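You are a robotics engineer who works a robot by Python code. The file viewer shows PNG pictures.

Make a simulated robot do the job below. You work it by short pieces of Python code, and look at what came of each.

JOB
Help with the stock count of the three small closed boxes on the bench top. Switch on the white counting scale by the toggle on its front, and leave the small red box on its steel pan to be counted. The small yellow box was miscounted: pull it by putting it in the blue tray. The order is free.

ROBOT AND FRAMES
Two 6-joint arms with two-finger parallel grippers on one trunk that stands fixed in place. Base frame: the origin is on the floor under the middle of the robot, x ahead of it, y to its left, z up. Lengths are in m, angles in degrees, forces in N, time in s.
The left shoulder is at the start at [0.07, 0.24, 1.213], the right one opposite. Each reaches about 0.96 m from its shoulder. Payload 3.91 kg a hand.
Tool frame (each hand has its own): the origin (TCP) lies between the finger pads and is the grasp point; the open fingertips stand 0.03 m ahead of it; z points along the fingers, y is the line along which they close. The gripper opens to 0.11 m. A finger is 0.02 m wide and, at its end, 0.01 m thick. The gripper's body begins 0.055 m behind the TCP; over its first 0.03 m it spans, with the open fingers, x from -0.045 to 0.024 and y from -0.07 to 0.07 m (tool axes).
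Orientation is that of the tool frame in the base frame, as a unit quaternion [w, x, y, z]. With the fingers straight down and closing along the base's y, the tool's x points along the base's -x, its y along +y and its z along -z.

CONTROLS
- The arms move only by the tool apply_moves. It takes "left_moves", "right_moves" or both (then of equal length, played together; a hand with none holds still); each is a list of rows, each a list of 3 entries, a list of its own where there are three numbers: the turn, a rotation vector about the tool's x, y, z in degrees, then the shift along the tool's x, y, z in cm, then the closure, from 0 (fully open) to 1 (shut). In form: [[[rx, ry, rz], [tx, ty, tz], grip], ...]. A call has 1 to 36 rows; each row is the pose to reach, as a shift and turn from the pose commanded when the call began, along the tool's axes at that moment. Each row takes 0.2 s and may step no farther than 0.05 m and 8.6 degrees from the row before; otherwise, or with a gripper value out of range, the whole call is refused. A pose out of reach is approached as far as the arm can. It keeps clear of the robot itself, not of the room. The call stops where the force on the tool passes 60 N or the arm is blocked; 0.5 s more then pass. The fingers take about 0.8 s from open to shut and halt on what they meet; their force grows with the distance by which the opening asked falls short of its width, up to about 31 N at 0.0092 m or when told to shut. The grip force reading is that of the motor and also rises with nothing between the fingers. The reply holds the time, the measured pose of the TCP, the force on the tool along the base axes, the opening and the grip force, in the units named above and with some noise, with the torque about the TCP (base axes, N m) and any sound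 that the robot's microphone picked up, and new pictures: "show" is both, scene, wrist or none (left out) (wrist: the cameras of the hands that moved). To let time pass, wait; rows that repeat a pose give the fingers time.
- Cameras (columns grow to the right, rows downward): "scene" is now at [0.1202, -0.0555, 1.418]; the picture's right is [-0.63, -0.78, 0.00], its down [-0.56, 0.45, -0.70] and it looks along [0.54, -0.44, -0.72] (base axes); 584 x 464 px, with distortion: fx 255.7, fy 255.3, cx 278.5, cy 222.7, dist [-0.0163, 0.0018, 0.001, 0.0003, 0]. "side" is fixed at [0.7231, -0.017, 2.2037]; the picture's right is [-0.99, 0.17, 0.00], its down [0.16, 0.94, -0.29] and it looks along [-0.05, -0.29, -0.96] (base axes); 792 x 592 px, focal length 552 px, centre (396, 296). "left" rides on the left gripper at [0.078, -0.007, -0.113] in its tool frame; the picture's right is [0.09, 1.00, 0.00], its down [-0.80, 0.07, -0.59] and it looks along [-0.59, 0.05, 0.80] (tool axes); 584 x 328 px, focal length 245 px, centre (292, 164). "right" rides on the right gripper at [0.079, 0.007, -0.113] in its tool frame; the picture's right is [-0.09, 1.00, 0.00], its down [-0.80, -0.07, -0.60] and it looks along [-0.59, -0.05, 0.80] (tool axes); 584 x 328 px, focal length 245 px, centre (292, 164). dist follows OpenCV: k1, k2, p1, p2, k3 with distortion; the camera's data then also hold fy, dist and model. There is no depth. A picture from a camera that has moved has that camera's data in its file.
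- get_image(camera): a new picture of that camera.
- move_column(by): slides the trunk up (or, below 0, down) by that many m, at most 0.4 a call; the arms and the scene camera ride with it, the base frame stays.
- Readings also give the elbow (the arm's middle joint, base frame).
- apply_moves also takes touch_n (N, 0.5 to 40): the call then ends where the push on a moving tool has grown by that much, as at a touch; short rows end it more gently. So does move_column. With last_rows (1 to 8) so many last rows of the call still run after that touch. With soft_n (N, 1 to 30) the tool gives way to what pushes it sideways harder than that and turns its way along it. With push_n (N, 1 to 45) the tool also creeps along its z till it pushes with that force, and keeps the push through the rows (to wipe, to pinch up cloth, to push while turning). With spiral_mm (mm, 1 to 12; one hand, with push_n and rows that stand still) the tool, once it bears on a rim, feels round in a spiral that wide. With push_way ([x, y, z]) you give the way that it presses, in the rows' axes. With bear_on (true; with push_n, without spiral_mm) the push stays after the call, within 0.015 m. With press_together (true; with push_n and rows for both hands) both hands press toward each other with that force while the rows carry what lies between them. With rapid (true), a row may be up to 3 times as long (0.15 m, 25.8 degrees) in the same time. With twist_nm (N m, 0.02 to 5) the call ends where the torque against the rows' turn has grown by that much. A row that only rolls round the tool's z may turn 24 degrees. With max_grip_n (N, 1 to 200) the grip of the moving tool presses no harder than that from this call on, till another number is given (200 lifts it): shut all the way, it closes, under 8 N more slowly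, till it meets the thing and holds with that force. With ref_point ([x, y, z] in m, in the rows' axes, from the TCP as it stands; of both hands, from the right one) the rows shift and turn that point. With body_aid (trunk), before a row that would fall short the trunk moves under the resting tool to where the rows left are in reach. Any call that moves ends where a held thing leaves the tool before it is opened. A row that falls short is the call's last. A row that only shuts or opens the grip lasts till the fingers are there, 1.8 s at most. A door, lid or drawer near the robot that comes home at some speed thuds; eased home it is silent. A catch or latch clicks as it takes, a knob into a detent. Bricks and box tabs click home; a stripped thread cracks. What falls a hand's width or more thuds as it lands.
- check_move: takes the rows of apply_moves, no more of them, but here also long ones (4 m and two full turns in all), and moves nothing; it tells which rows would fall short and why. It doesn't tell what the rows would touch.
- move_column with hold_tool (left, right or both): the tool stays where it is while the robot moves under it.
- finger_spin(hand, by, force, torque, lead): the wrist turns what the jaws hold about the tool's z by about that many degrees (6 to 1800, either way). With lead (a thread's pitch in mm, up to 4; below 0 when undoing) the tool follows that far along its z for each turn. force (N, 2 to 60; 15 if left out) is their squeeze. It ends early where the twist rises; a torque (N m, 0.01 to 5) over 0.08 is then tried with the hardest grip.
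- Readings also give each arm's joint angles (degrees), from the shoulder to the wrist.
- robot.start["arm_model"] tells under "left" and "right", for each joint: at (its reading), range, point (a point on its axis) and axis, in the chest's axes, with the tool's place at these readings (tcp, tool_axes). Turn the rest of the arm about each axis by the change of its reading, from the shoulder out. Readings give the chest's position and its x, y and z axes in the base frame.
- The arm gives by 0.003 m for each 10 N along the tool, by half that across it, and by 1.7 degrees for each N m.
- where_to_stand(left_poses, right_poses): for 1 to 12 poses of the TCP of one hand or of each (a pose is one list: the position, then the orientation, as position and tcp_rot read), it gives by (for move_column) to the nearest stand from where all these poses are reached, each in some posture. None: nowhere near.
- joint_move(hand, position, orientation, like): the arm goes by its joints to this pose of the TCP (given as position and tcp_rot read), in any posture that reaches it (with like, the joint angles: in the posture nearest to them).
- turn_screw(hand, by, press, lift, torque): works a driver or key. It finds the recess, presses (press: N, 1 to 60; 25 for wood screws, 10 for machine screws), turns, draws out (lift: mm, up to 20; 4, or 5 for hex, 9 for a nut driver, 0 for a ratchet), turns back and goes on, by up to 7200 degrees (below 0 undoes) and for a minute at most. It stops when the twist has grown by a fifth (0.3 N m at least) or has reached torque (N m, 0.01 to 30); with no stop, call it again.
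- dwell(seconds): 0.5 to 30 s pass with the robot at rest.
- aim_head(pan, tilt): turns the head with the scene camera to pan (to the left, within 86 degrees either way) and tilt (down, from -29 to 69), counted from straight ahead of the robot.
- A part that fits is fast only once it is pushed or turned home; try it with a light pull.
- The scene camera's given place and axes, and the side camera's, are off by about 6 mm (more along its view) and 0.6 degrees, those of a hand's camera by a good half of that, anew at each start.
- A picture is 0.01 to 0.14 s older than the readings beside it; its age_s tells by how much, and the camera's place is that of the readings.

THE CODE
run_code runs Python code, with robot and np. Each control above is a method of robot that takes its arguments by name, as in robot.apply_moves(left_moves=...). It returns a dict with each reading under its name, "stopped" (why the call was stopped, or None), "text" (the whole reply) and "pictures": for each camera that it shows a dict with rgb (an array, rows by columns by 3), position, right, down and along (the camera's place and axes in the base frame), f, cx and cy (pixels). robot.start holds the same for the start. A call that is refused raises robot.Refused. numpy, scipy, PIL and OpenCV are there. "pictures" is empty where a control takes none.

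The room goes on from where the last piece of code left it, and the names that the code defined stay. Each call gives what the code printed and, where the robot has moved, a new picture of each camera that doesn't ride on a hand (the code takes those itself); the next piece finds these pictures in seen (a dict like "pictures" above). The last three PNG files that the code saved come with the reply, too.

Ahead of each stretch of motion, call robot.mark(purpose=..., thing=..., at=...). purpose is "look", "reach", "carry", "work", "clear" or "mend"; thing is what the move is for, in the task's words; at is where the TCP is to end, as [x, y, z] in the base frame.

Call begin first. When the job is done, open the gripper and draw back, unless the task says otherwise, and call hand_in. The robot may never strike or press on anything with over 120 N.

Request:
begin()

```text
The code runs in /workdir/runs/start0.
clock: 0.0
left_position: [0.4505, 0.3782, 1.157]
left_tcp_rot: [0.0, 0.001, 1.0, 0.0]
left_wrist_force: [-0.2, 0.2, 0.0]
left_wrist_torque: [-0.03, -0.01, 0.02]
left_finger_gap: 0.1101
left_finger_force: 0.0
left_joint angles: [-11.5, 146.5, 0.0, 119.4, 138.5, -54.7, 19.4]
left_elbow: [0.1591, 0.4683, 1.5438]
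right_position: [0.3337, -0.4266, 1.2299]
right_tcp_rot: [-0.001, 0.0, 1.0, 0.0]
right_wrist_force: [0.8, -0.4, -1.0]
right_wrist_torque: [0.01, 0.05, 0.0]
right_finger_gap: 0.1099
right_finger_force: 0.1
right_joint angles: [21.5, 118.1, 0.0, 126.9, 124.7, -91.7, 31.9]
right_elbow: [0.018, -0.6025, 1.4013]
trunk travel left (down, up): [-0.708, 0.232]
chest position: [0.0018, -0.0003, 1.2126]
chest axes: [[1.0, 0.0, -0.0017], [0.0, 1.0, 0.0004], [0.0017, -0.0004, 1.0]]
head pan, tilt: [-39.0, 45.7]
at 0 s; pictures: scene, side
```

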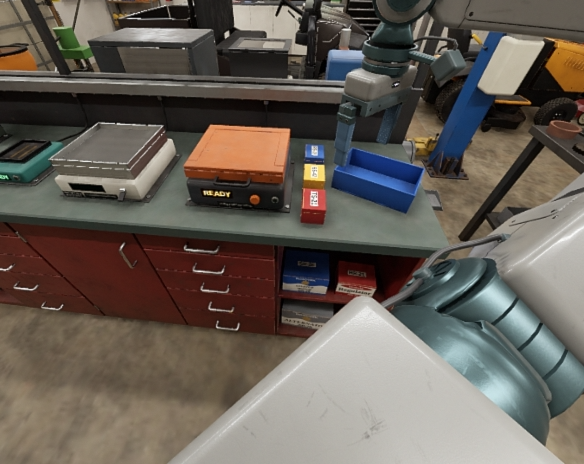

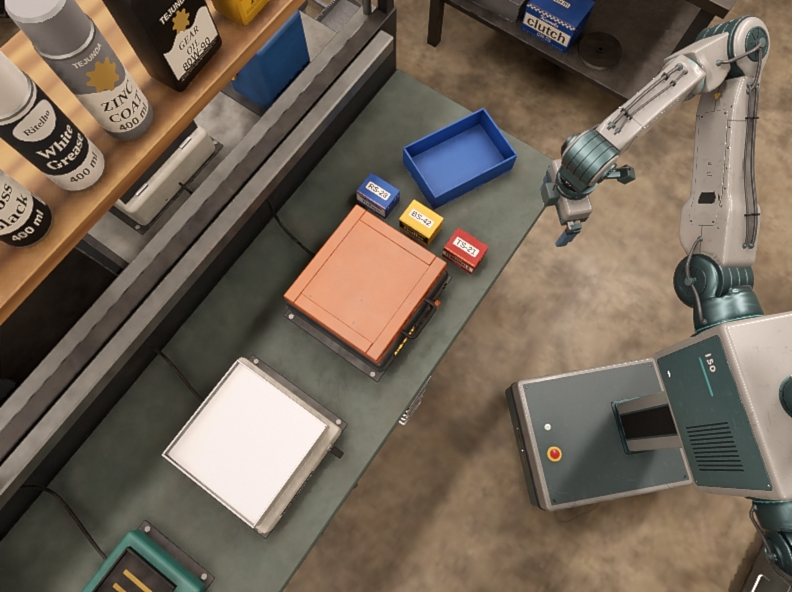

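```python
import cv2, json
from PIL import Image
S=robot.start
print(S.keys())
for k,p in S['pictures'].items():
    print(k,{a:b for a,b in p.items() if a!='rgb'})
print(S['arm_model'])
def crop(p,box,s,name):
    im=Image.fromarray(p['rgb'] if isinstance(p,dict) else p).crop(box)
    im=im.resize((im.width*s,im.height*s),Image.BICUBIC); im.save(name)
sc=S['pictures']['scene']; sd=S['pictures']['side']
crop(sc,(270,120,450,240),6,'a.png')
crop(sd,(340,90,540,290),5,'b.png')
crop(sc,(30,110,200,220),6,'c.png')
```

```text
dict_keys(['stopped', 'text', 'clock', 'left_position', 'left_tcp_rot', 'left_wrist_force', 'left_wrist_torque', 'left_finger_gap', 'left_finger_force', 'left_joint angles', 'left_elbow', 'right_position', 'right_tcp_rot', 'right_wrist_force', 'right_wrist_torque', 'right_finger_gap', 'right_finger_force', 'right_joint angles', 'right_elbow', 'trunk travel left (down, up)', 'chest position', 'chest axes', 'head pan, tilt', 'pictures', 'arm_model'])
scene {'position': array([ 0.1202, -0.0555,  1.418 ]), 'right': array([-6.292e-01, -7.772e-01,  7.000e-04]), 'down': array([-0.5576,  0.4508, -0.697 ]), 'along': array([ 0.5414, -0.439 , -0.7171]), 'f': 255.7, 'cx': 278.5, 'cy': 222.7, 'fy': 255.3, 'dist': array([-0.0163,  0.0018,  0.001 ,  0.0003,  0.    ]), 'model': 'radial', 'age_s': 0.121}
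right {'position': array([ 0.2541, -0.4189,  1.3439]), 'right': array([ 8.530e-02,  9.963e-01, -4.000e-04]), 'down': array([ 0.8019, -0.0684,  0.5934]), 'along': array([ 0.5913, -0.0509, -0.8048]), 'f': 244.7, 'cx': 292.0, 'cy': 164.0, 'age_s': 0.105}
left {'position': array([0.3714, 0.3714, 1.2709]), 'right': array([-0.0888,  0.996 ,  0.0012]), 'down': array([0.8012, 0.0706, 0.5941]), 'along': array([ 0.5917,  0.0538, -0.8043]), 'f': 244.7, 'cx': 292.0, 'cy': 164.0, 'age_s': 0.122}
side {'position': array([ 0.7231, -0.017 ,  2.2037]), 'right': array([-0.9859,  0.1675,  0.    ]), 'down': array([ 0.1601,  0.9424, -0.2938]), 'along': array([-0.0492, -0.2896, -0.9559]), 'f': 552.3, 'cx': 396.0, 'cy': 296.0, 'age_s': 0.101}
{'left': {'at': [-11.55, 146.46, 0.0, 119.44, 138.51, -54.75, 19.41], 'range': [[-66.0, 170.0], [-23.0, 147.0], [0.0, 0.0], [2.0, 144.0], [-164.0, 164.0], [-115.0, 115.0], [-172.0, 172.0]], 'point': [[0.068, 0.1663, 0.0007], [0.068, 0.2405, 0.0007], [0.0883, 0.3085, 0.1011], [0.1554, 0.4672, 0.3315], [0.2569, 0.4455, 0.2777], [0.4459, 0.379, 0.1371], [0.4461, 0.379, 0.0821]], 'axis': [[0.0, -1.0, 0.0004], [0.9801, -0.0001, -0.1986], [0.0, 0.0, 0.0], [-0.1097, 0.8332, -0.5419], [-0.7722, 0.2719, 0.5743], [-0.3325, -0.9431, -0.0006], [-0.0035, 0.0006, 1.0]], 'slides': [False, False, False, False, False, False, False], 'tcp': [0.4466, 0.3789, -0.0529], 'tool_axes': [[-1.0, 0.0002, -0.0035], [0.0002, 1.0, -0.0006], [0.0035, -0.0006, -1.0]]}, 'right': {'at': [21.47, 118.09, 0.0, 126.9, 124.73, -91.67, 31.94], 'range': [[-66.0, 170.0], [-23.0, 147.0], [0.0, 0.0], [2.0, 144.0], [-164.0, 164.0], [-115.0, 115.0], [-172.0, 172.0]], 'point': [[0.068, -0.1653, 0.0009], [0.068, -0.2395, 0.0009], [0.0467, -0.348, 0.0548], [0.0156, -0.6011, 0.188], [0.1216, -0.5542, 0.2029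], [0.3291, -0.4245, 0.2105], [0.3293, -0.4246, 0.1555]], 'axis': [[0.0, -1.0, 0.0004], [-0.93, -0.0002, -0.3676], [0.0, 0.0, 0.0], [-0.3243, 0.4713, 0.8202], [0.8476, 0.5297, 0.0307], [0.5299, -0.8481, 0.0021], [0.0024, -0.001, -1.0]], 'slides': [False, False, False, False, False, False, False], 'tcp': [0.3296, -0.4247, 0.0205], 'tool_axes': [[-1.0, -0.001, -0.0024], [-0.001, 1.0, -0.001], [0.0024, -0.001, -1.0]]}}
at 0 s; pictures: a.png, b.png, c.png
```

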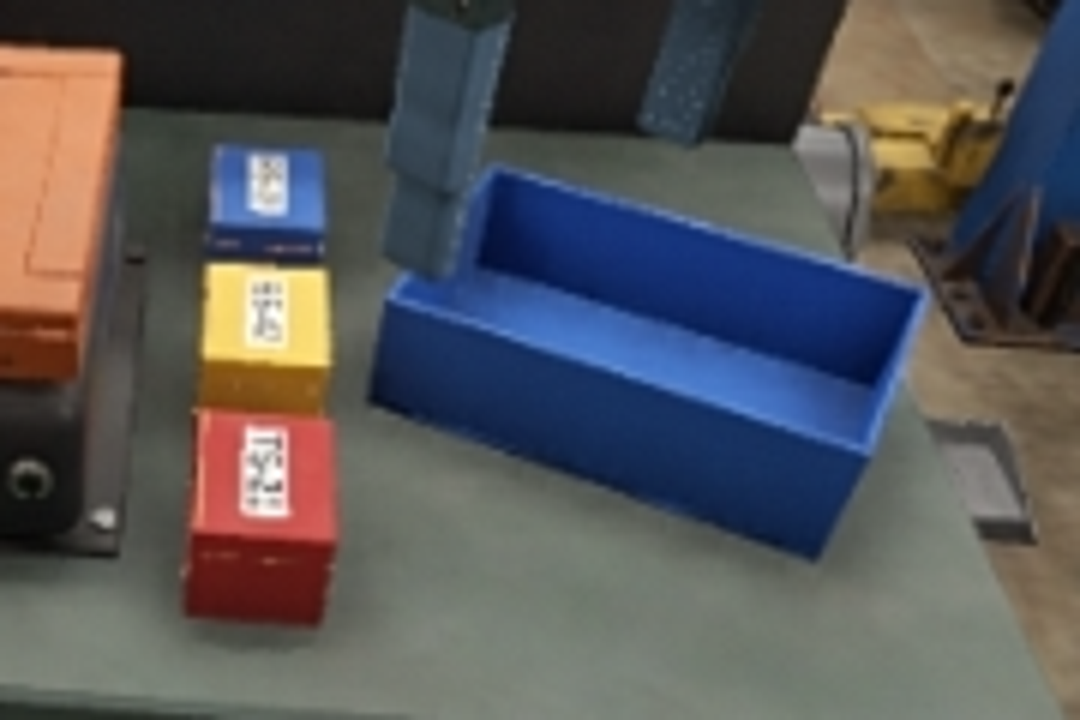

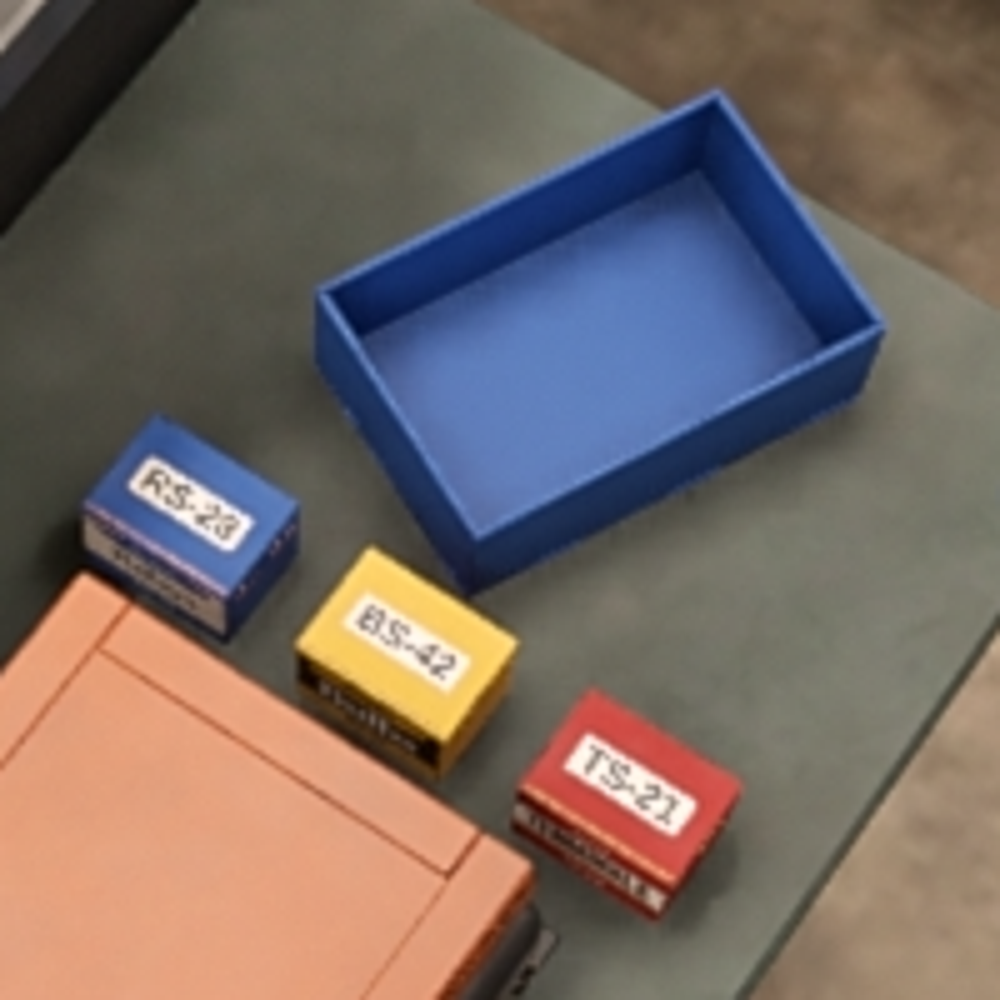

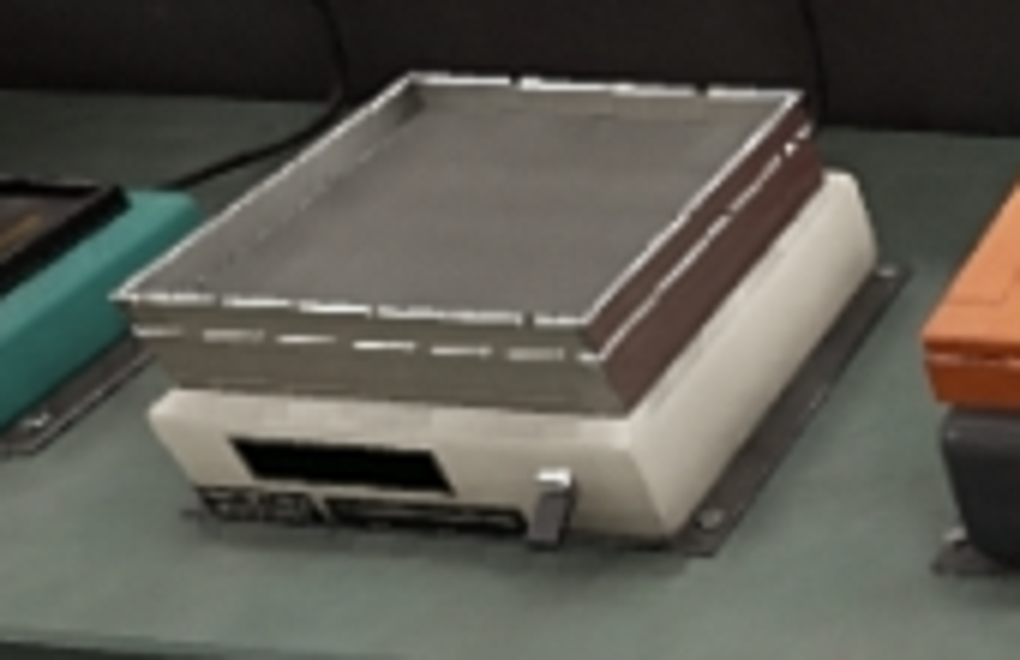

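```python
crop(sd,(150,340,370,550),5,'a.png')
crop(S['pictures']['right'],(0,0,584,328),2,'b.png')
crop(S['pictures']['left'],(0,0,584,328),2,'c.png')
def ray(p,u,v):
    f=p['f']; fy=p.get('fy',f)
    if 'dist' in p:
        K=np.array([[f,0,p['cx']],[0,fy,p['cy']],[0,0,1.]])
        x,y=cv2.undistortPoints(np.array([[[u,v]]],float),K,np.array(p['dist'],float))[0,0]
    else: x,y=(u-p['cx'])/f,(v-p['cy'])/fy
    d=np.array(p['right'])*x+np.array(p['down'])*y+np.array(p['along'])
    return np.array(p['position']),d/np.linalg.norm(d)
def onz(p,u,v,z):
    o,d=ray(p,u,v); return o+d*(z-o[2])/d[2]
def tri(*obs):
    A=np.zeros((3,3));b=np.zeros(3);R=[ray(*o) for o in obs]
    for o,d in R:
        M=np.eye(3)-np.outer(d,d);A+=M;b+=M@o
    x=np.linalg.solve(A,b)
    return x.round(4),[round(float(np.linalg.norm(np.cross(x-o,d))),4) for o,d in R]
def proj(p,X):
    v=np.array(X)-p['position']; x=v@p['right']/(v@p['along']); y=v@p['down']/(v@p['along'])
    if 'dist' in p:
        k1,k2,p1,p2,k3=p['dist']; r2=x*x+y*y; c=1+k1*r2+k2*r2*r2
        x,y=x*c+2*p1*x*y+p2*(r2+2*x*x),y*c+p1*(r2+2*y*y)+2*p2*x*y
    return np.array([p['cx']+p['f']*x,p['cy']+p.get('fy',p['f'])*y])
A=lambda u,v:(sc,270+u/6-.5,120+v/6-.5)
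B=lambda u,v:(sd,340+u/5-.5,90+v/5-.5)
for n,a,b in [('red top FL',(190,533),(670,888)),('red top FR',(336,541),(743,784)),('red top BL',(197,410),(518,787)),('red top BR',(333,418),(591,689)),('red bot FL',(185,615),(658,920)),
 ('yel FL',(202,358),(447,742)),('yel FR',(331,365),(521,642)),('yel BL',(207,265),(297,643)),('yel BR',(327,268),(371,546)),
 ('blue FL',(210,226),(226,600)),('blue BL',(214,146),(84,505)),('blue BR',(322,150),(160,415)),
 ('tray FL',(388,297),(476,541)),('tray FR',(868,453),(884,327)),('tray BR',(927,288),(718,91)),('tray BL',(495,167),(319,291)),('tray FL bot',(370,402),(470,594)),('tray FR bot',(818,560),(864,392))]:
    print(n,*tri(A(*a),B(*b)))
```

```text
red top FL [ 0.4682 -0.4255  0.9604] [0.0088, 0.0088]
red top FR [ 0.4232 -0.4717  0.961 ] [0.009, 0.009]
red top BL [ 0.5304 -0.4879  0.9609] [0.0094, 0.0094]
red top BR [ 0.4853 -0.5339  0.9602] [0.0084, 0.0084]
red bot FL [ 0.467  -0.4264  0.9092] [0.0094, 0.0094]
yel FL [ 0.5597 -0.5174  0.9611] [0.0087, 0.0087]
yel FR [ 0.5146 -0.5635  0.9613] [0.0088, 0.0088]
yel BL [ 0.623  -0.5816  0.9583] [0.0098, 0.0098]
yel BR [ 0.5781 -0.6274  0.96  ] [0.0091, 0.0091]
blue FL [ 0.6534 -0.6118  0.9563] [0.0093, 0.0093]
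blue BL [ 0.7154 -0.6736  0.9585] [0.0099, 0.0099]
blue BR [ 0.67   -0.7181  0.9594] [0.0087, 0.0087]
tray FL [ 0.5277 -0.6166  0.9719] [0.0082, 0.0082]
tray FR [ 0.3036 -0.7011  0.9688] [0.0096, 0.0096]
tray BR [ 0.3573 -0.8513  0.9689] [0.0101, 0.0101]
tray BL [ 0.5808 -0.7682  0.9699] [0.0093, 0.0093]
tray FL bot [ 0.5264 -0.6185  0.9049] [0.01, 0.01]
tray FR bot [ 0.3012 -0.6999  0.9034] [0.0111, 0.0111]
at 0 s; pictures: a.png, b.png, c.png
```

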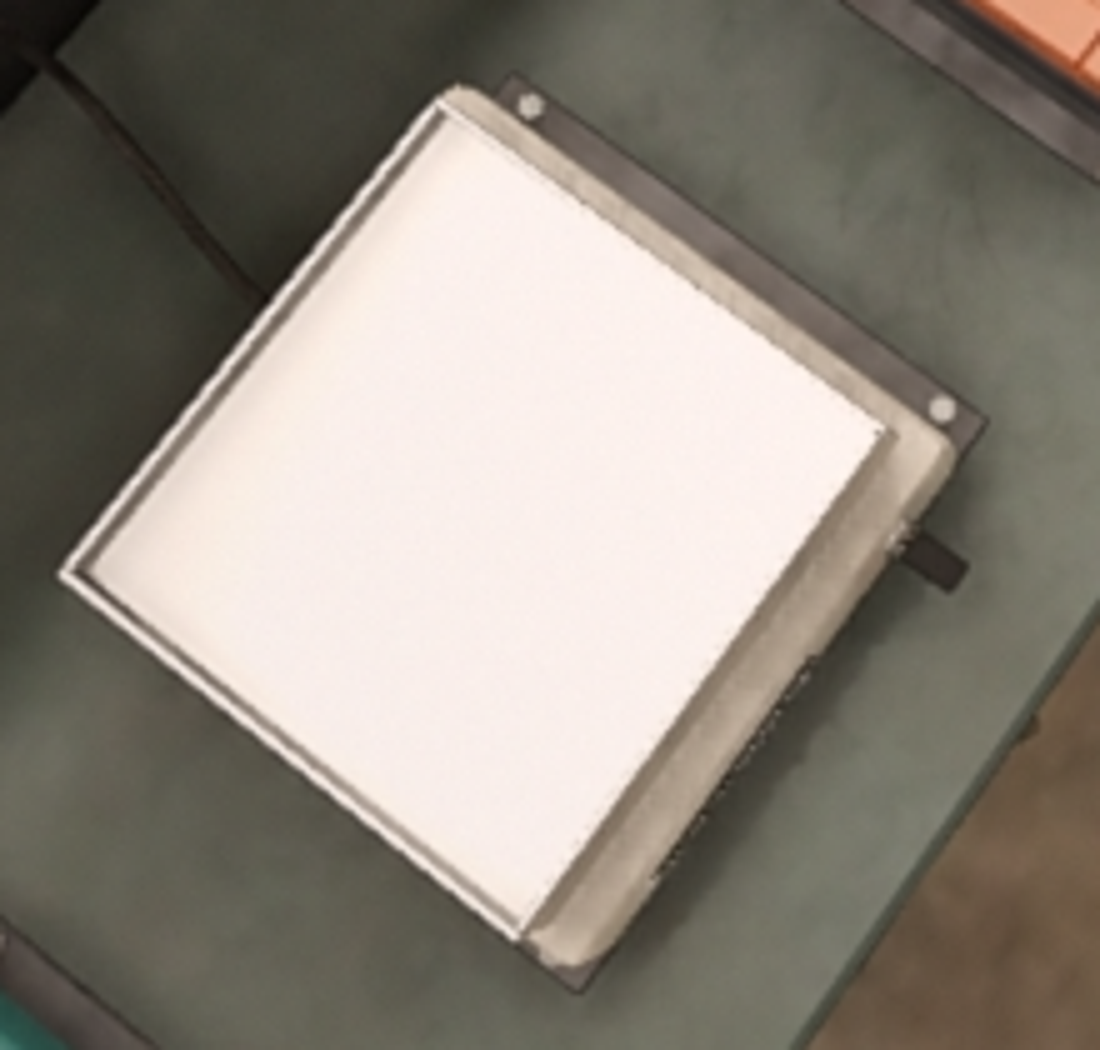

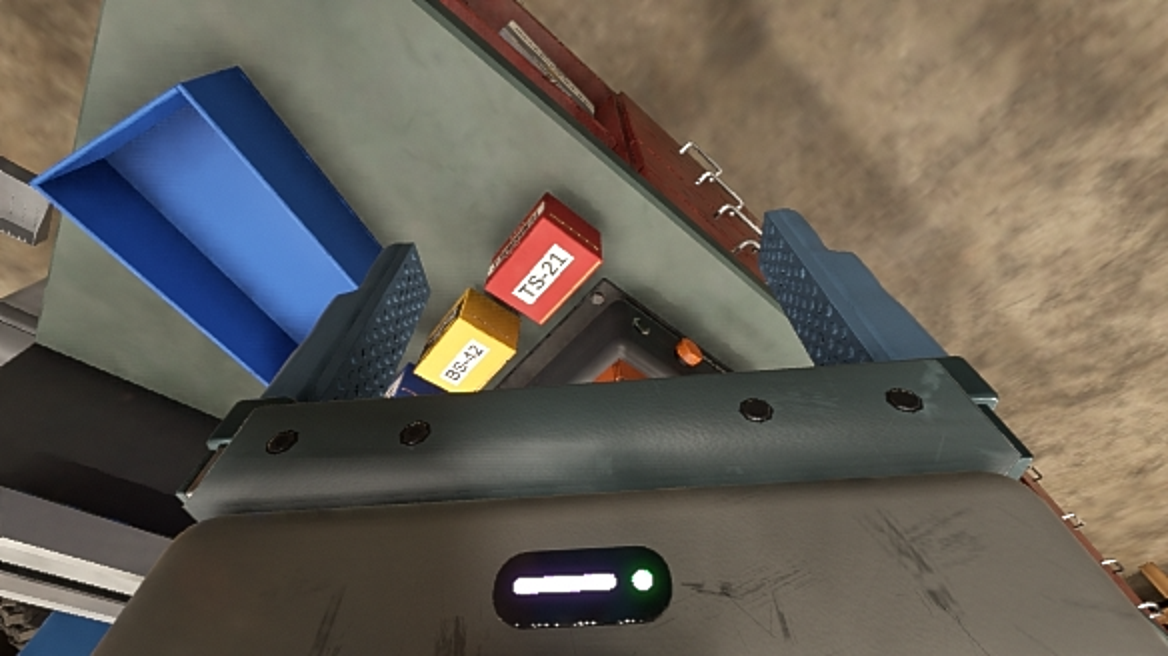

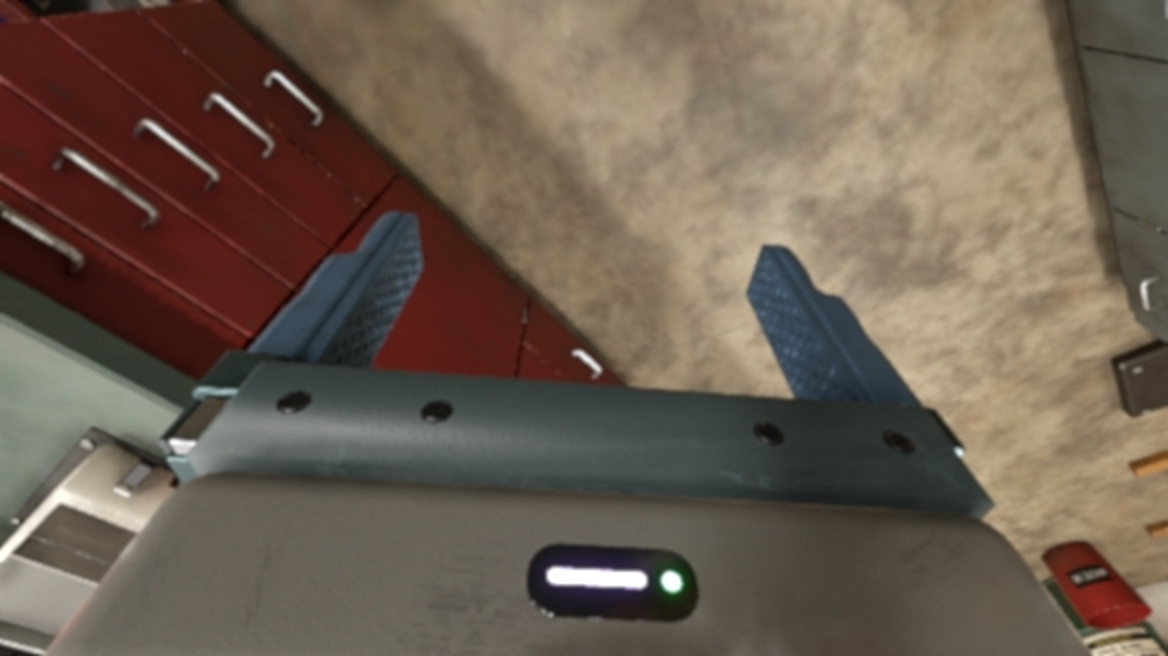

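```python
def grab(cam,n=4):
    ps=[robot.get_image(camera=cam)['pictures'][cam] for i in range(n)]
    p=dict(ps[-1]); p['rgb']=np.mean([q['rgb'].astype(float) for q in ps],0).round().astype(np.uint8)
    for k in ('position','right','down','along'): p[k]=np.mean([q[k] for q in ps],0)
    return p
sc=grab('scene');sd=grab('side');rw=grab('right');lw=grab('left')
def gcrop(p,box,s,name,step=10,gamma=1.0,pts=None):
    x0,y0,x1,y1=box
    im=cv2.resize(p['rgb'][y0:y1,x0:x1],None,fx=s,fy=s,interpolation=cv2.INTER_CUBIC)
    im=(255*(im/255.)**gamma).astype(np.uint8).copy()
    for u in range((x0//step+1)*step,x1,step):
        X=int((u-x0+.5)*s); cv2.line(im,(X,0),(X,8),(0,255,0),1); cv2.putText(im,str(u),(X-12,20),0,.4,(0,255,0),1)
    for v in range((y0//step+1)*step,y1,step):
        Y=int((v-y0+.5)*s); cv2.line(im,(0,Y),(8,Y),(0,255,0),1); cv2.putText(im,str(v),(10,Y+4),0,.4,(0,255,0),1)
    if pts is not None:
        for X in pts:
            u,v=proj(p,X); cv2.circle(im,(int((u-x0+.5)*s),int((v-y0+.5)*s)),3,(255,0,255),-1)
    Image.fromarray(im).save(name)
gcrop(lw,(0,195,110,305),9,'a.png')
gcrop(rw,(180,80,330,210),7,'b.png')
gcrop(sc,(100,170,150,215),20,'c.png')
print(rw['position'],lw['position'],sc['position'])
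```

```text
[ 0.2541 -0.4189  1.3439] [0.3714 0.3714 1.2709] [ 0.1202 -0.0555  1.418 ]
at 0 s; pictures: a.png, b.png, c.png
```

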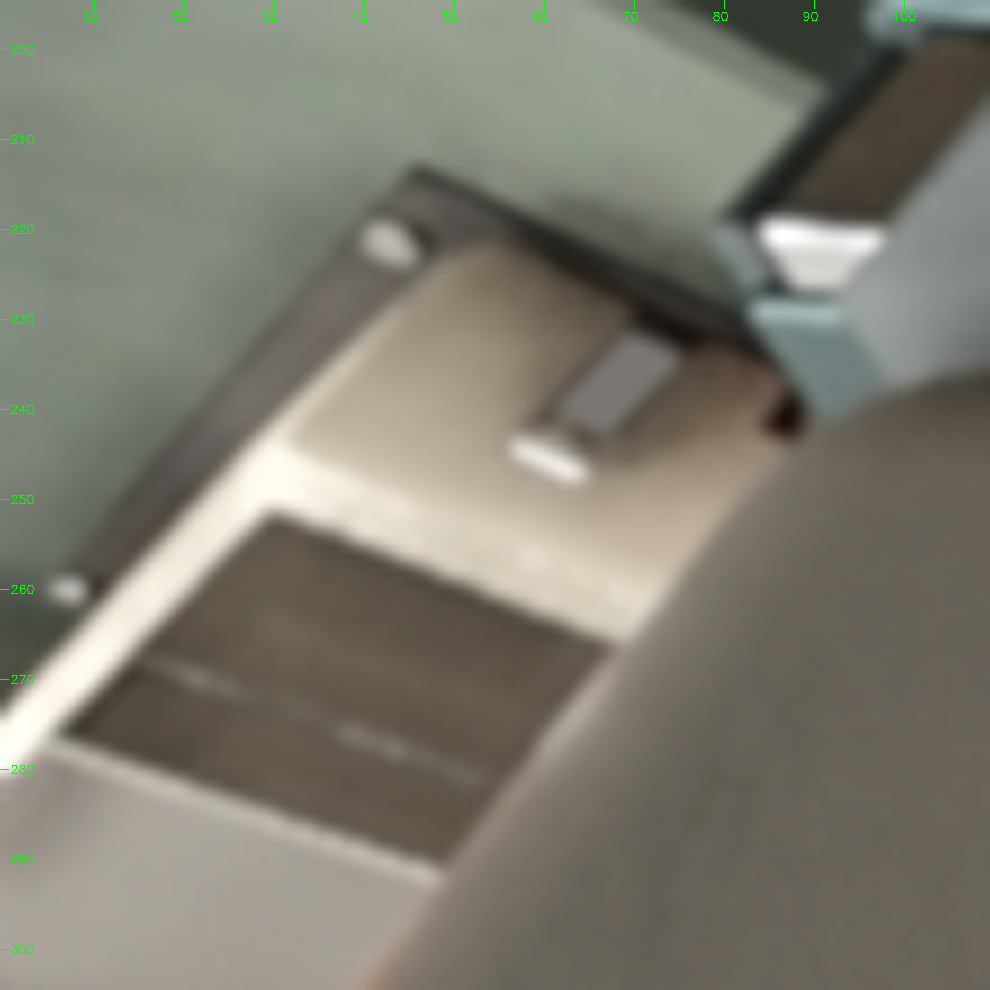

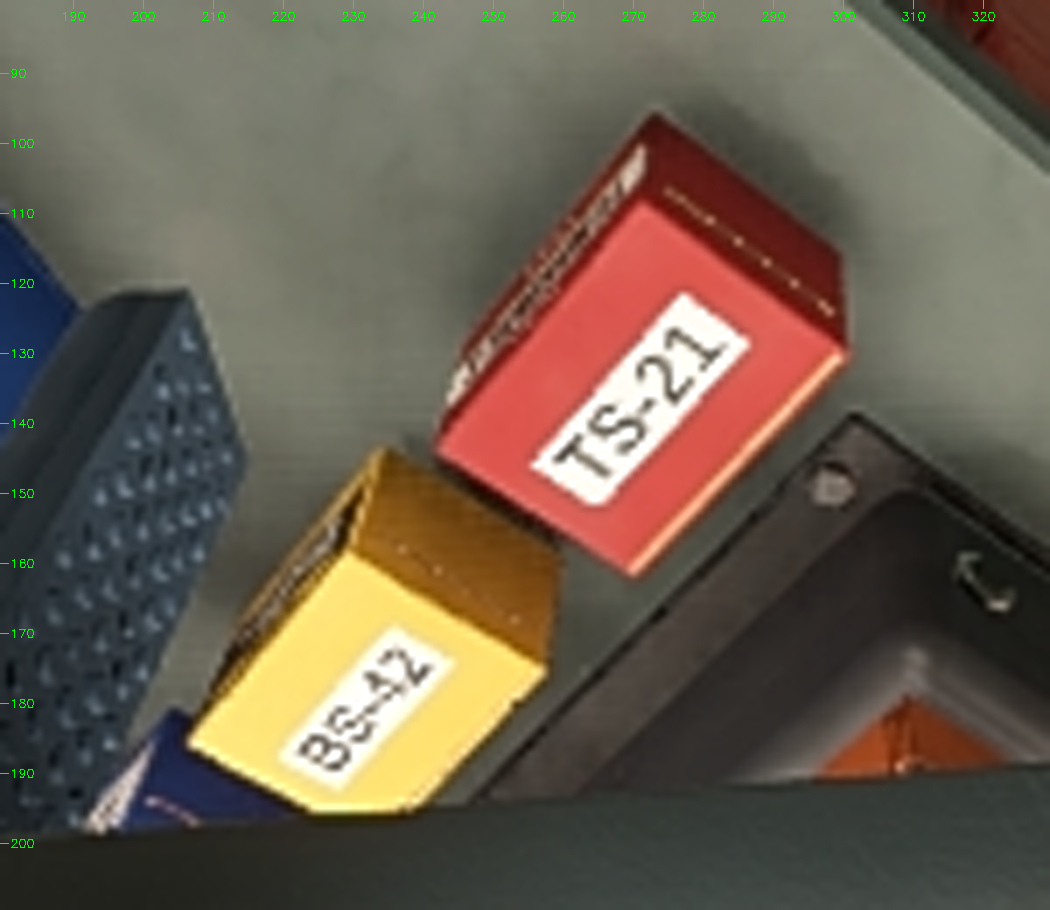

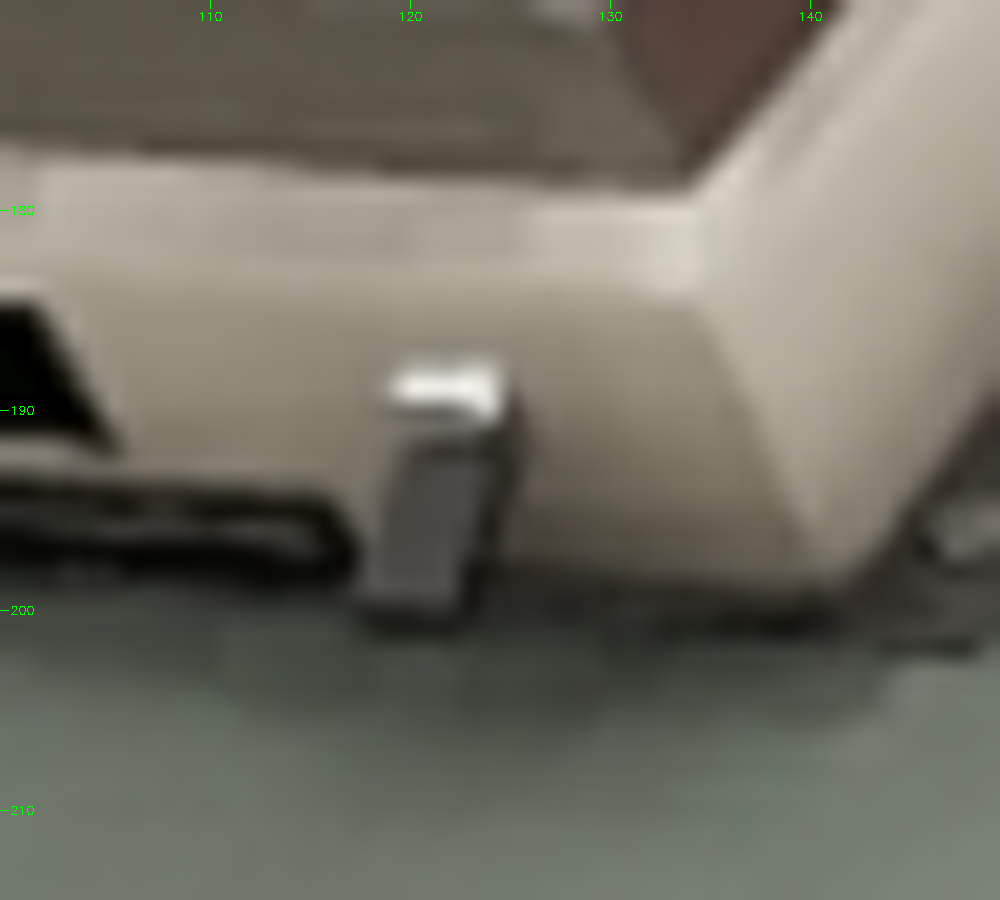

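```python
gcrop(sd,(530,150,640,260),9,'a.png',gamma=.8)
gcrop(sc,(320,80,420,180),10,'b.png',gamma=.7)
gcrop(rw,(0,0,200,200),5,'c.png')
```

```text
at 0 s; pictures: a.png, b.png, c.png
```

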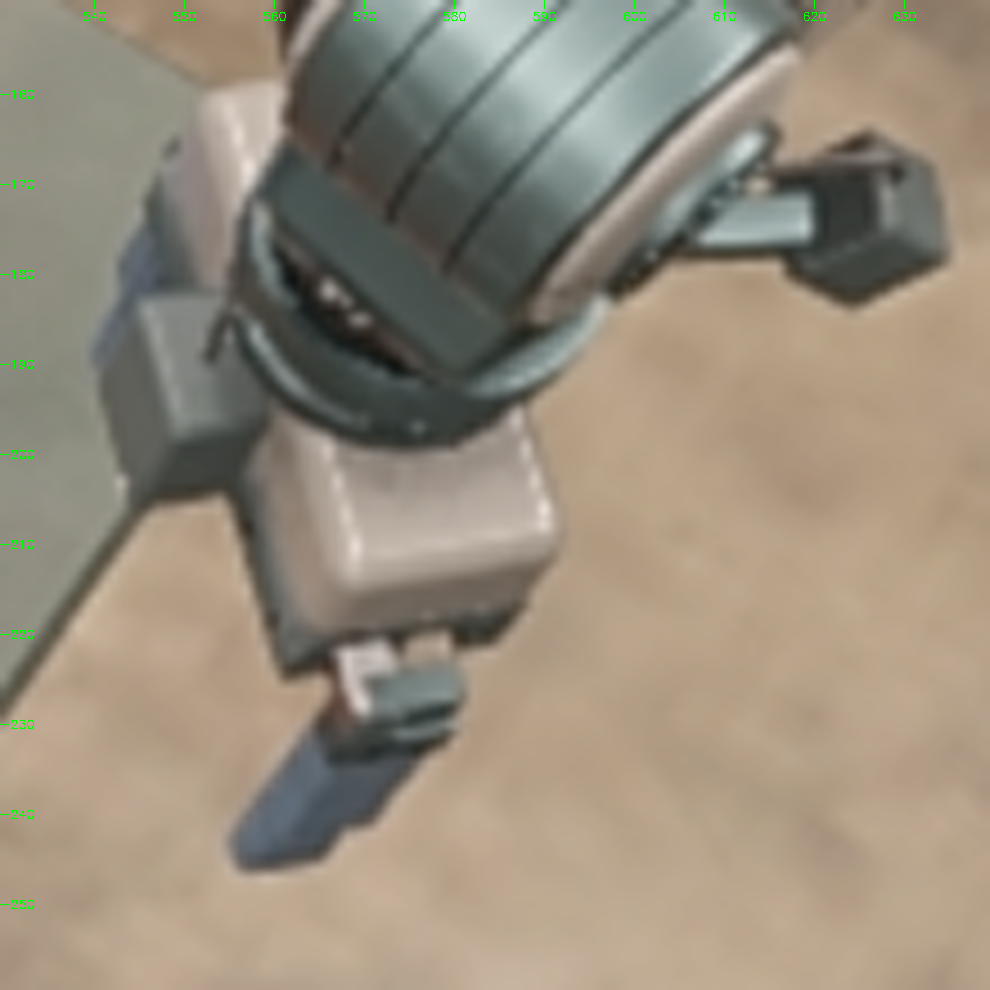

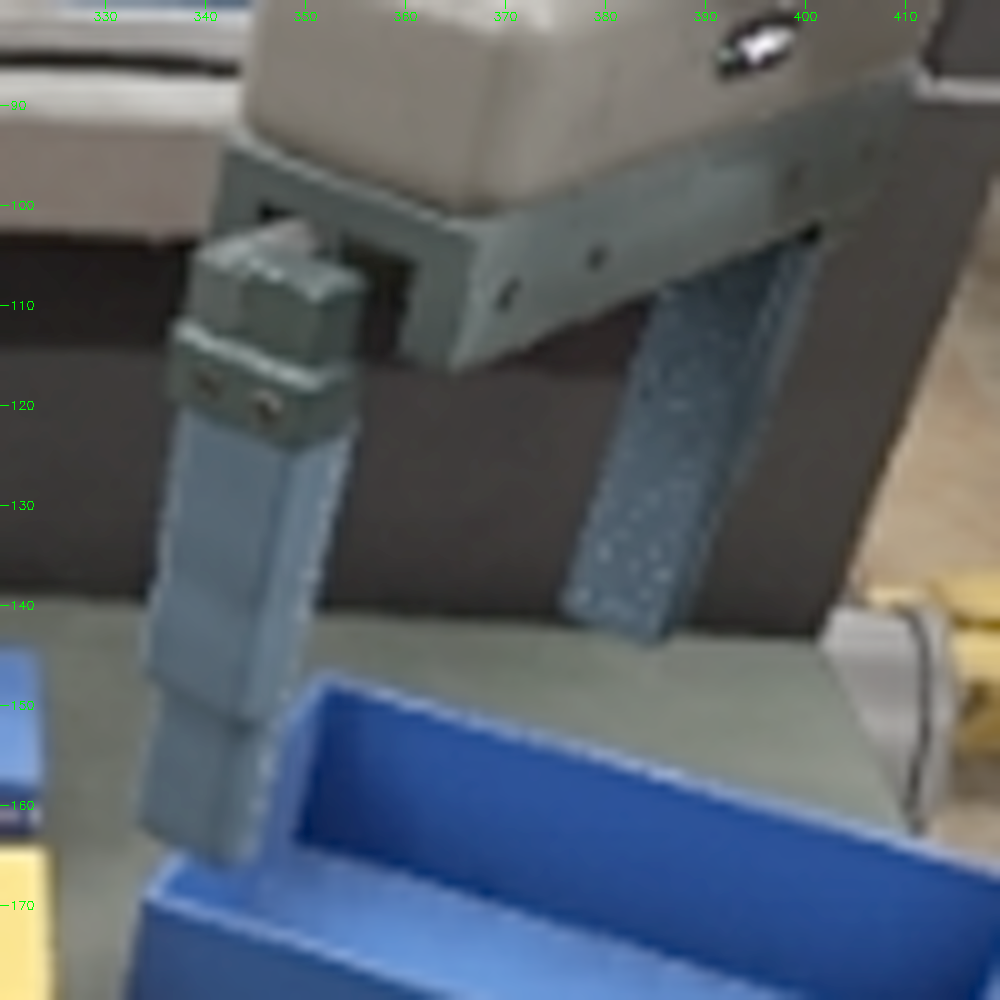

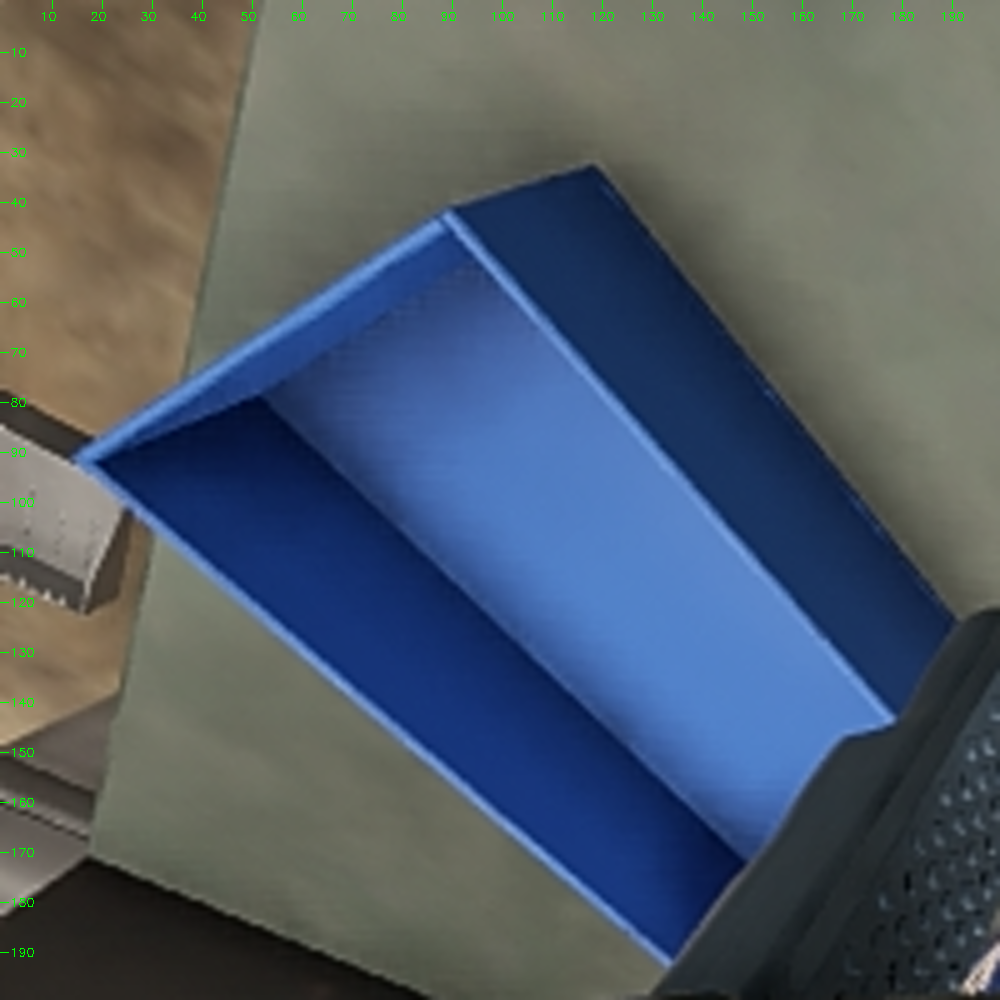

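```python
from scipy.spatial.transform import Rotation as Rot, Slerp
from scipy.optimize import least_squares
def q2R(q): return Rot.from_quat([q[1],q[2],q[3],q[0]])
def R2q(R):
    q=R.as_quat(); return [float(q[3]),float(q[0]),float(q[1]),float(q[2])]
cams={'sc':sc,'sd':sd,'rw':rw,'lw':lw}
mount={'sc':'sc','sd':'sd','rw':'rw','lw':'lw'}
def mk(c,x0,y0,s): return lambda u,v:(c,x0+u/s-.5,y0+v/s-.5)
A=mk('sc',270,120,6);B=mk('sd',340,90,5);C=mk('rw',180,80,7);D=mk('rw',0,0,5);E=mk('sc',30,110,6);F=mk('sd',150,340,5);G=mk('lw',0,195,9);H=mk('sc',100,170,20)
obs={
'rFL':[A(190,533),B(670,888),C(851,354)],'rFR':[A(336,541),B(743,784),C(645,198)],'rBL':[A(197,410),B(518,787),C(636,579)],'rBR':[A(333,418),B(591,689),C(434,450)],
'rFLb':[A(185,615),B(658,920),C(840,252)],'rFRb':[A(323,625),C(656,110)],
'yFL':[A(202,358),B(447,742),C(548,671)],'yFR':[A(331,365),B(521,642),C(349,549)],'yBL':[A(207,265),B(297,643)],'yBR':[A(327,268),B(371,546),C(187,745)],
'tFL':[A(388,297),B(476,541)],'tFR':[A(868,453),B(884,327),D(446,209)],'tBR':[A(927,288),B(718,91),D(75,459)],'tBL':[A(495,167),B(319,291)],'tFLb':[A(370,402),B(470,594)],'tFRb':[A(818,560),B(864,392),D(595,164)],
'tBRin':[A(871,386),B(701,170),D(262,394)],
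'pFR':[E(587,322),F(886,431),G(50,738)],'pFL':[E(112,296),F(517,941)],'pBR':[E(803,92),F(440,99)],'pBL':[E(411,74),F(58,574)],
'boltF':[E(712,519),F(942,408),G(390,244)],'boltB':[E(886,271),F(531,105),G(68,590)],'plateFR':[E(716,554),F(989,420),G(417,168)],
'panbotFR':[E(627,414),G(273,510)],
'tipR':[H(463,606),F(970,567),G(635,329)],'tipL':[H(365,602),F(950,594),G(685,348)],
'bezel':[H(447,387),F(903,536),G(548,459)],
'rootR':[H(497,460),G(553,415)],'rootL':[H(405,455),G(603,437)],
}
Pr=np.array(S['right_position']);Rr=q2R(S['right_tcp_rot'])
T=lambda x,y,z:Pr+Rr.apply([x,y,z])
known=[(T(-.01,.065,.03),('sc',333.6,162.2)),(T(.01,.065,.03),('sc',342.5,166.2)),(T(-.01,-.055,.03),('sc',375.8,140.5)),(T(.01,-.055,.03),('sc',385.3,143.8)),
(T(-.01,.065,.03),('sd',555.5,246)),(T(.01,.065,.03),('sd',565,244.8)),
(T(.01,-.055,.03),('rw',206.5,121)),(T(-.01,-.055,.03),('rw',214.7,145.5)),(T(.01,.055,.03),('rw',382.3,105.5)),(T(-.01,.055,.03),('rw',379.5,131))]
Pl=np.array(S['left_position']);Rl=q2R(S['left_tcp_rot'])
T=lambda x,y,z:Pl+Rl.apply([x,y,z])
known+=[(T(.01,-.055,.03),('lw',208,106.5)),(T(-.01,-.055,.03),('lw',211.5,132)),(T(.01,.055,.03),('lw',381,122.5)),(T(-.01,.055,.03),('lw',373,146.5))]
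for X,o in known: print(o,proj(cams[o[0]],X).round(1))
def adj(p,d):
    q=dict(p); M=np.array([p['right'],p['down'],p['along']]).T
    q['position']=p['position']+M@d[:3]; M2=M@Rot.from_rotvec(d[3:]).as_matrix()
    q['right'],q['down'],q['along']=M2.T; return q
def bundle():
    ms=sorted(set(mount.values())); names=list(obs)
    X0=np.concatenate([tri(*[(cams[c],u,v) for c,u,v in obs[n]])[0] for n in names])
    def res(x):
        d={m:x[6*i:6*i+6] for i,m in enumerate(ms)}; cc={c:adj(cams[c],d[mount[c]]) for c in cams}
        r=[]
        for m in ms:
            k=.55 if m in('rw','lw') else 1
            r+=list(d[m]/(k*np.array([.004,.004,.007,.007,.007,.007])))
        P=x[6*len(ms):].reshape(-1,3)
        for n,X in zip(names,P):
            for c,u,v in obs[n]: r+=list((proj(cc[c],X)-[u,v])/.5)
        for X,(c,u,v) in known: r+=list((proj(cc[c],X)-[u,v])/(1.5 if mount[c] in('rw','lw') else .9))
        return np.array(r)
    s=least_squares(res,np.concatenate([np.zeros(6*len(ms)),X0]),loss='soft_l1',x_scale=.01)
    d={m:s.x[6*i:6*i+6] for i,m in enumerate(ms)}
    P=dict(zip(names,s.x[6*len(ms):].reshape(-1,3)))
    for m in ms: print(m,(d[m][:3]*1000).round(1),np.degrees(d[m][3:]).round(2))
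    cc={c:adj(cams[c],d[mount[c]]) for c in cams}
    for n in names: print(n,P[n].round(4),[round(float(np.linalg.norm(proj(cc[c],P[n])-[u,v])),1) for c,u,v in obs[n]])
    print([ (proj(cc[c],X)-[u,v]).round(1).tolist() for X,(c,u,v) in known])
    return d,P,cc
dd,P,cc=bundle()
```

```text
('sc', 333.6, 162.2) [338.7 154.4]
('sc', 342.5, 166.2) [348.3 159.6]
('sc', 375.8, 140.5) [382.8 132.7]
('sc', 385.3, 143.8) [392.4 136.8]
('sd', 555.5, 246) [558.1 249.6]
('sd', 565, 244.8) [568. 248.]
('rw', 206.5, 121) [205.7 125.2]
('rw', 214.7, 145.5) [214.1 150.7]
('rw', 382.3, 105.5) [376.1 111.9]
('rw', 379.5, 131) [372.6 139.2]
('lw', 208, 106.5) [205.7 110.6]
('lw', 211.5, 132) [209.2 138. ]
('lw', 381, 122.5) [376.5 124.7]
('lw', 373, 146.5) [368.1 150.3]
lw [-2.   1.8  1.8] [-0.13 -0.07 -0.18]
rw [-1.9  2.6  4.4] [-0.18 -0.1   0.23]
sc [  1.4  -6.9 -16.2] [-0.14  0.63 -0.48]
sd [ 0.3  1.  -3.8] [-0.21  0.14  0.33]
rFL [ 0.4633 -0.4235  0.9691] [0.2, 0.1, 0.1]
rFR [ 0.4174 -0.4683  0.9716] [0.1, 0.1, 0.2]
rBL [ 0.5248 -0.4855  0.9712] [0.4, 0.2, 0.1]
rBR [ 0.4794 -0.5305  0.9721] [0.2, 0.4, 0.2]
rFLb [ 0.4614 -0.425   0.9164] [0.4, 0.2, 0.3]
rFRb [ 0.416  -0.4687  0.9195] [0.1, 0.1]
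yFL [ 0.5537 -0.5145  0.9718] [0.1, 0.0, 0.0]
yFR [ 0.5079 -0.5597  0.9725] [0.3, 0.1, 0.2]
yBL [ 0.6161 -0.5785  0.9698] [0.6, 0.4]
yBR [ 0.5709 -0.6226  0.9728] [0.1, 0.2, 0.1]
tFL [ 0.5209 -0.6113  0.9853] [0.4, 0.3]
tFR [ 0.2967 -0.6927  0.987 ] [0.0, 0.8, 0.2]
tBR [ 0.3499 -0.8379  0.9898] [0.2, 0.2, 0.1]
tBL [ 0.5722 -0.7606  0.9856] [0.0, 0.0]
tFLb [ 0.5192 -0.6144  0.9176] [0.2, 0.2]
tFRb [ 0.2954 -0.6896  0.923 ] [0.5, 0.4, 0.3]
tBRin [ 0.351  -0.8327  0.9275] [0.1, 0.2, 0.1]
pFR [ 0.8511 -0.114   1.0348] [0.6, 0.3, 0.2]
pFL [1.021  0.0554 1.0332] [0.1, 0.1]
pBR [ 1.0196 -0.2844  1.0357] [0.2, 0.1]
pBL [ 1.1919 -0.1158  1.0331] [0.2, 0.1]
boltF [ 0.8361 -0.1289  0.9211] [0.4, 0.2, 0.2]
boltB [ 1.0068 -0.3007  0.9191] [1.0, 0.2, 1.1]
plateFR [ 0.8172 -0.1205  0.9129] [0.1, 0.1, 0.2]
panbotFR [ 0.8519 -0.114   0.9824] [0.3, 0.2]
tipR [ 0.8332 -0.0574  0.9424] [1.1, 0.4, 0.4]
tipL [ 0.8421 -0.0488  0.9424] [0.3, 0.8, 0.6]
bezel [ 0.8578 -0.0734  0.9618] [0.2, 0.4, 0.2]
rootR [ 0.8508 -0.0744  0.9542] [0.7, 0.4]
rootL [ 0.8555 -0.0637  0.9564] [0.4, 0.3]
[[-0.4, -1.2], [-0.2, 0.1], [0.4, -0.6], [-0.1, 0.3], [0.2, 0.3], [0.6, -0.1], [0.1, -1.4], [0.5, 0.5], [-0.4, -0.6], [-1.5, 2.4], [0.3, -0.3], [0.1, 2.3], [-0.0, -1.3], [-0.9, 0.7]]
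at 0 s; pictures: none, as the robot has not moved
```

```python
nn=np.array([1,-1,0])/2**.5; ll=np.array([1,1,0])/2**.5
def ab(X): return np.array([X@nn,X@ll,X[2]]).round(4)
def xyz(a,b,z): return a*nn+b*ll+np.array([0,0,z])
def t2(*o): return tri(*[(cc[c],u,v) for c,u,v in o])
for n,o in [('oBR',(A(122,52),B(81,570))),('oFR',(A(84,318),B(534,868))),('oplate',(A(119,553),B(559,935),C(855,414))),('bFL',(A(210,226),B(226,600))),('bBR',(A(322,150),B(160,415)))]:
    X,r=t2(*o); print(n,X,ab(X),r)
for n in P: print(n,ab(P[n]))
gcrop(sd,(0,0,792,592),2,'a.png',step=50)
gcrop(sc,(0,0,584,300),2,'b.png',step=50)
gcrop(sc,(255,115,345,230),9,'c.png')
```

```text
oBR [ 0.7147 -0.5962  1.0484] [0.9269 0.0838 1.0484] [0.0007, 0.0007]
oFR [ 0.5367 -0.4187  1.0458] [0.6756 0.0834 1.0458] [0.0008, 0.0008]
oplate [ 0.5111 -0.425   0.9194] [0.6619 0.0609 0.9194] [0.0007, 0.0007, 0.0013]
bFL [ 0.6463 -0.608   0.9681] [0.8869 0.0271 0.9681] [0.0009, 0.0009]
bBR [ 0.6616 -0.7126  0.9731] [ 0.9717 -0.0361  0.9731] [0.0001, 0.0001]
rFL [0.6271 0.0281 0.9691]
rFR [ 0.6263 -0.036   0.9716]
rBL [0.7144 0.0278 0.9712]
rBR [ 0.7141 -0.0362  0.9721]
rFLb [0.6268 0.0258 0.9164]
rFRb [ 0.6256 -0.0373  0.9195]
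yFL [0.7553 0.0278 0.9718]
yFR [ 0.7549 -0.0366  0.9725]
yBL [0.8447 0.0266 0.9698]
yBR [ 0.8439 -0.0366  0.9728]
tFL [ 0.8006 -0.0639  0.9853]
tFR [ 0.6996 -0.28    0.987 ]
tBR [ 0.8399 -0.3451  0.9898]
tBL [ 0.9425 -0.1332  0.9856]
tFLb [ 0.8016 -0.0673  0.9176]
tFRb [ 0.6965 -0.2788  0.923 ]
tBRin [ 0.837  -0.3406  0.9275]
pFR [0.6824 0.5213 1.0348]
pFL [0.6828 0.7612 1.0332]
pBR [0.9221 0.5198 1.0357]
pBL [0.9247 0.7609 1.0331]
boltF [0.6823 0.5001 0.9211]
boltB [0.9245 0.4993 0.9191]
plateFR [0.6631 0.4926 0.9129]
panbotFR [0.683  0.5218 0.9824]
tipR [0.6298 0.5486 0.9424]
tipL [0.6299 0.5609 0.9424]
bezel [0.6585 0.5546 0.9618]
rootR [0.6542 0.549  0.9542]
rootL [0.65   0.5599 0.9564]
at 0 s; pictures: a.png, b.png, c.png
```

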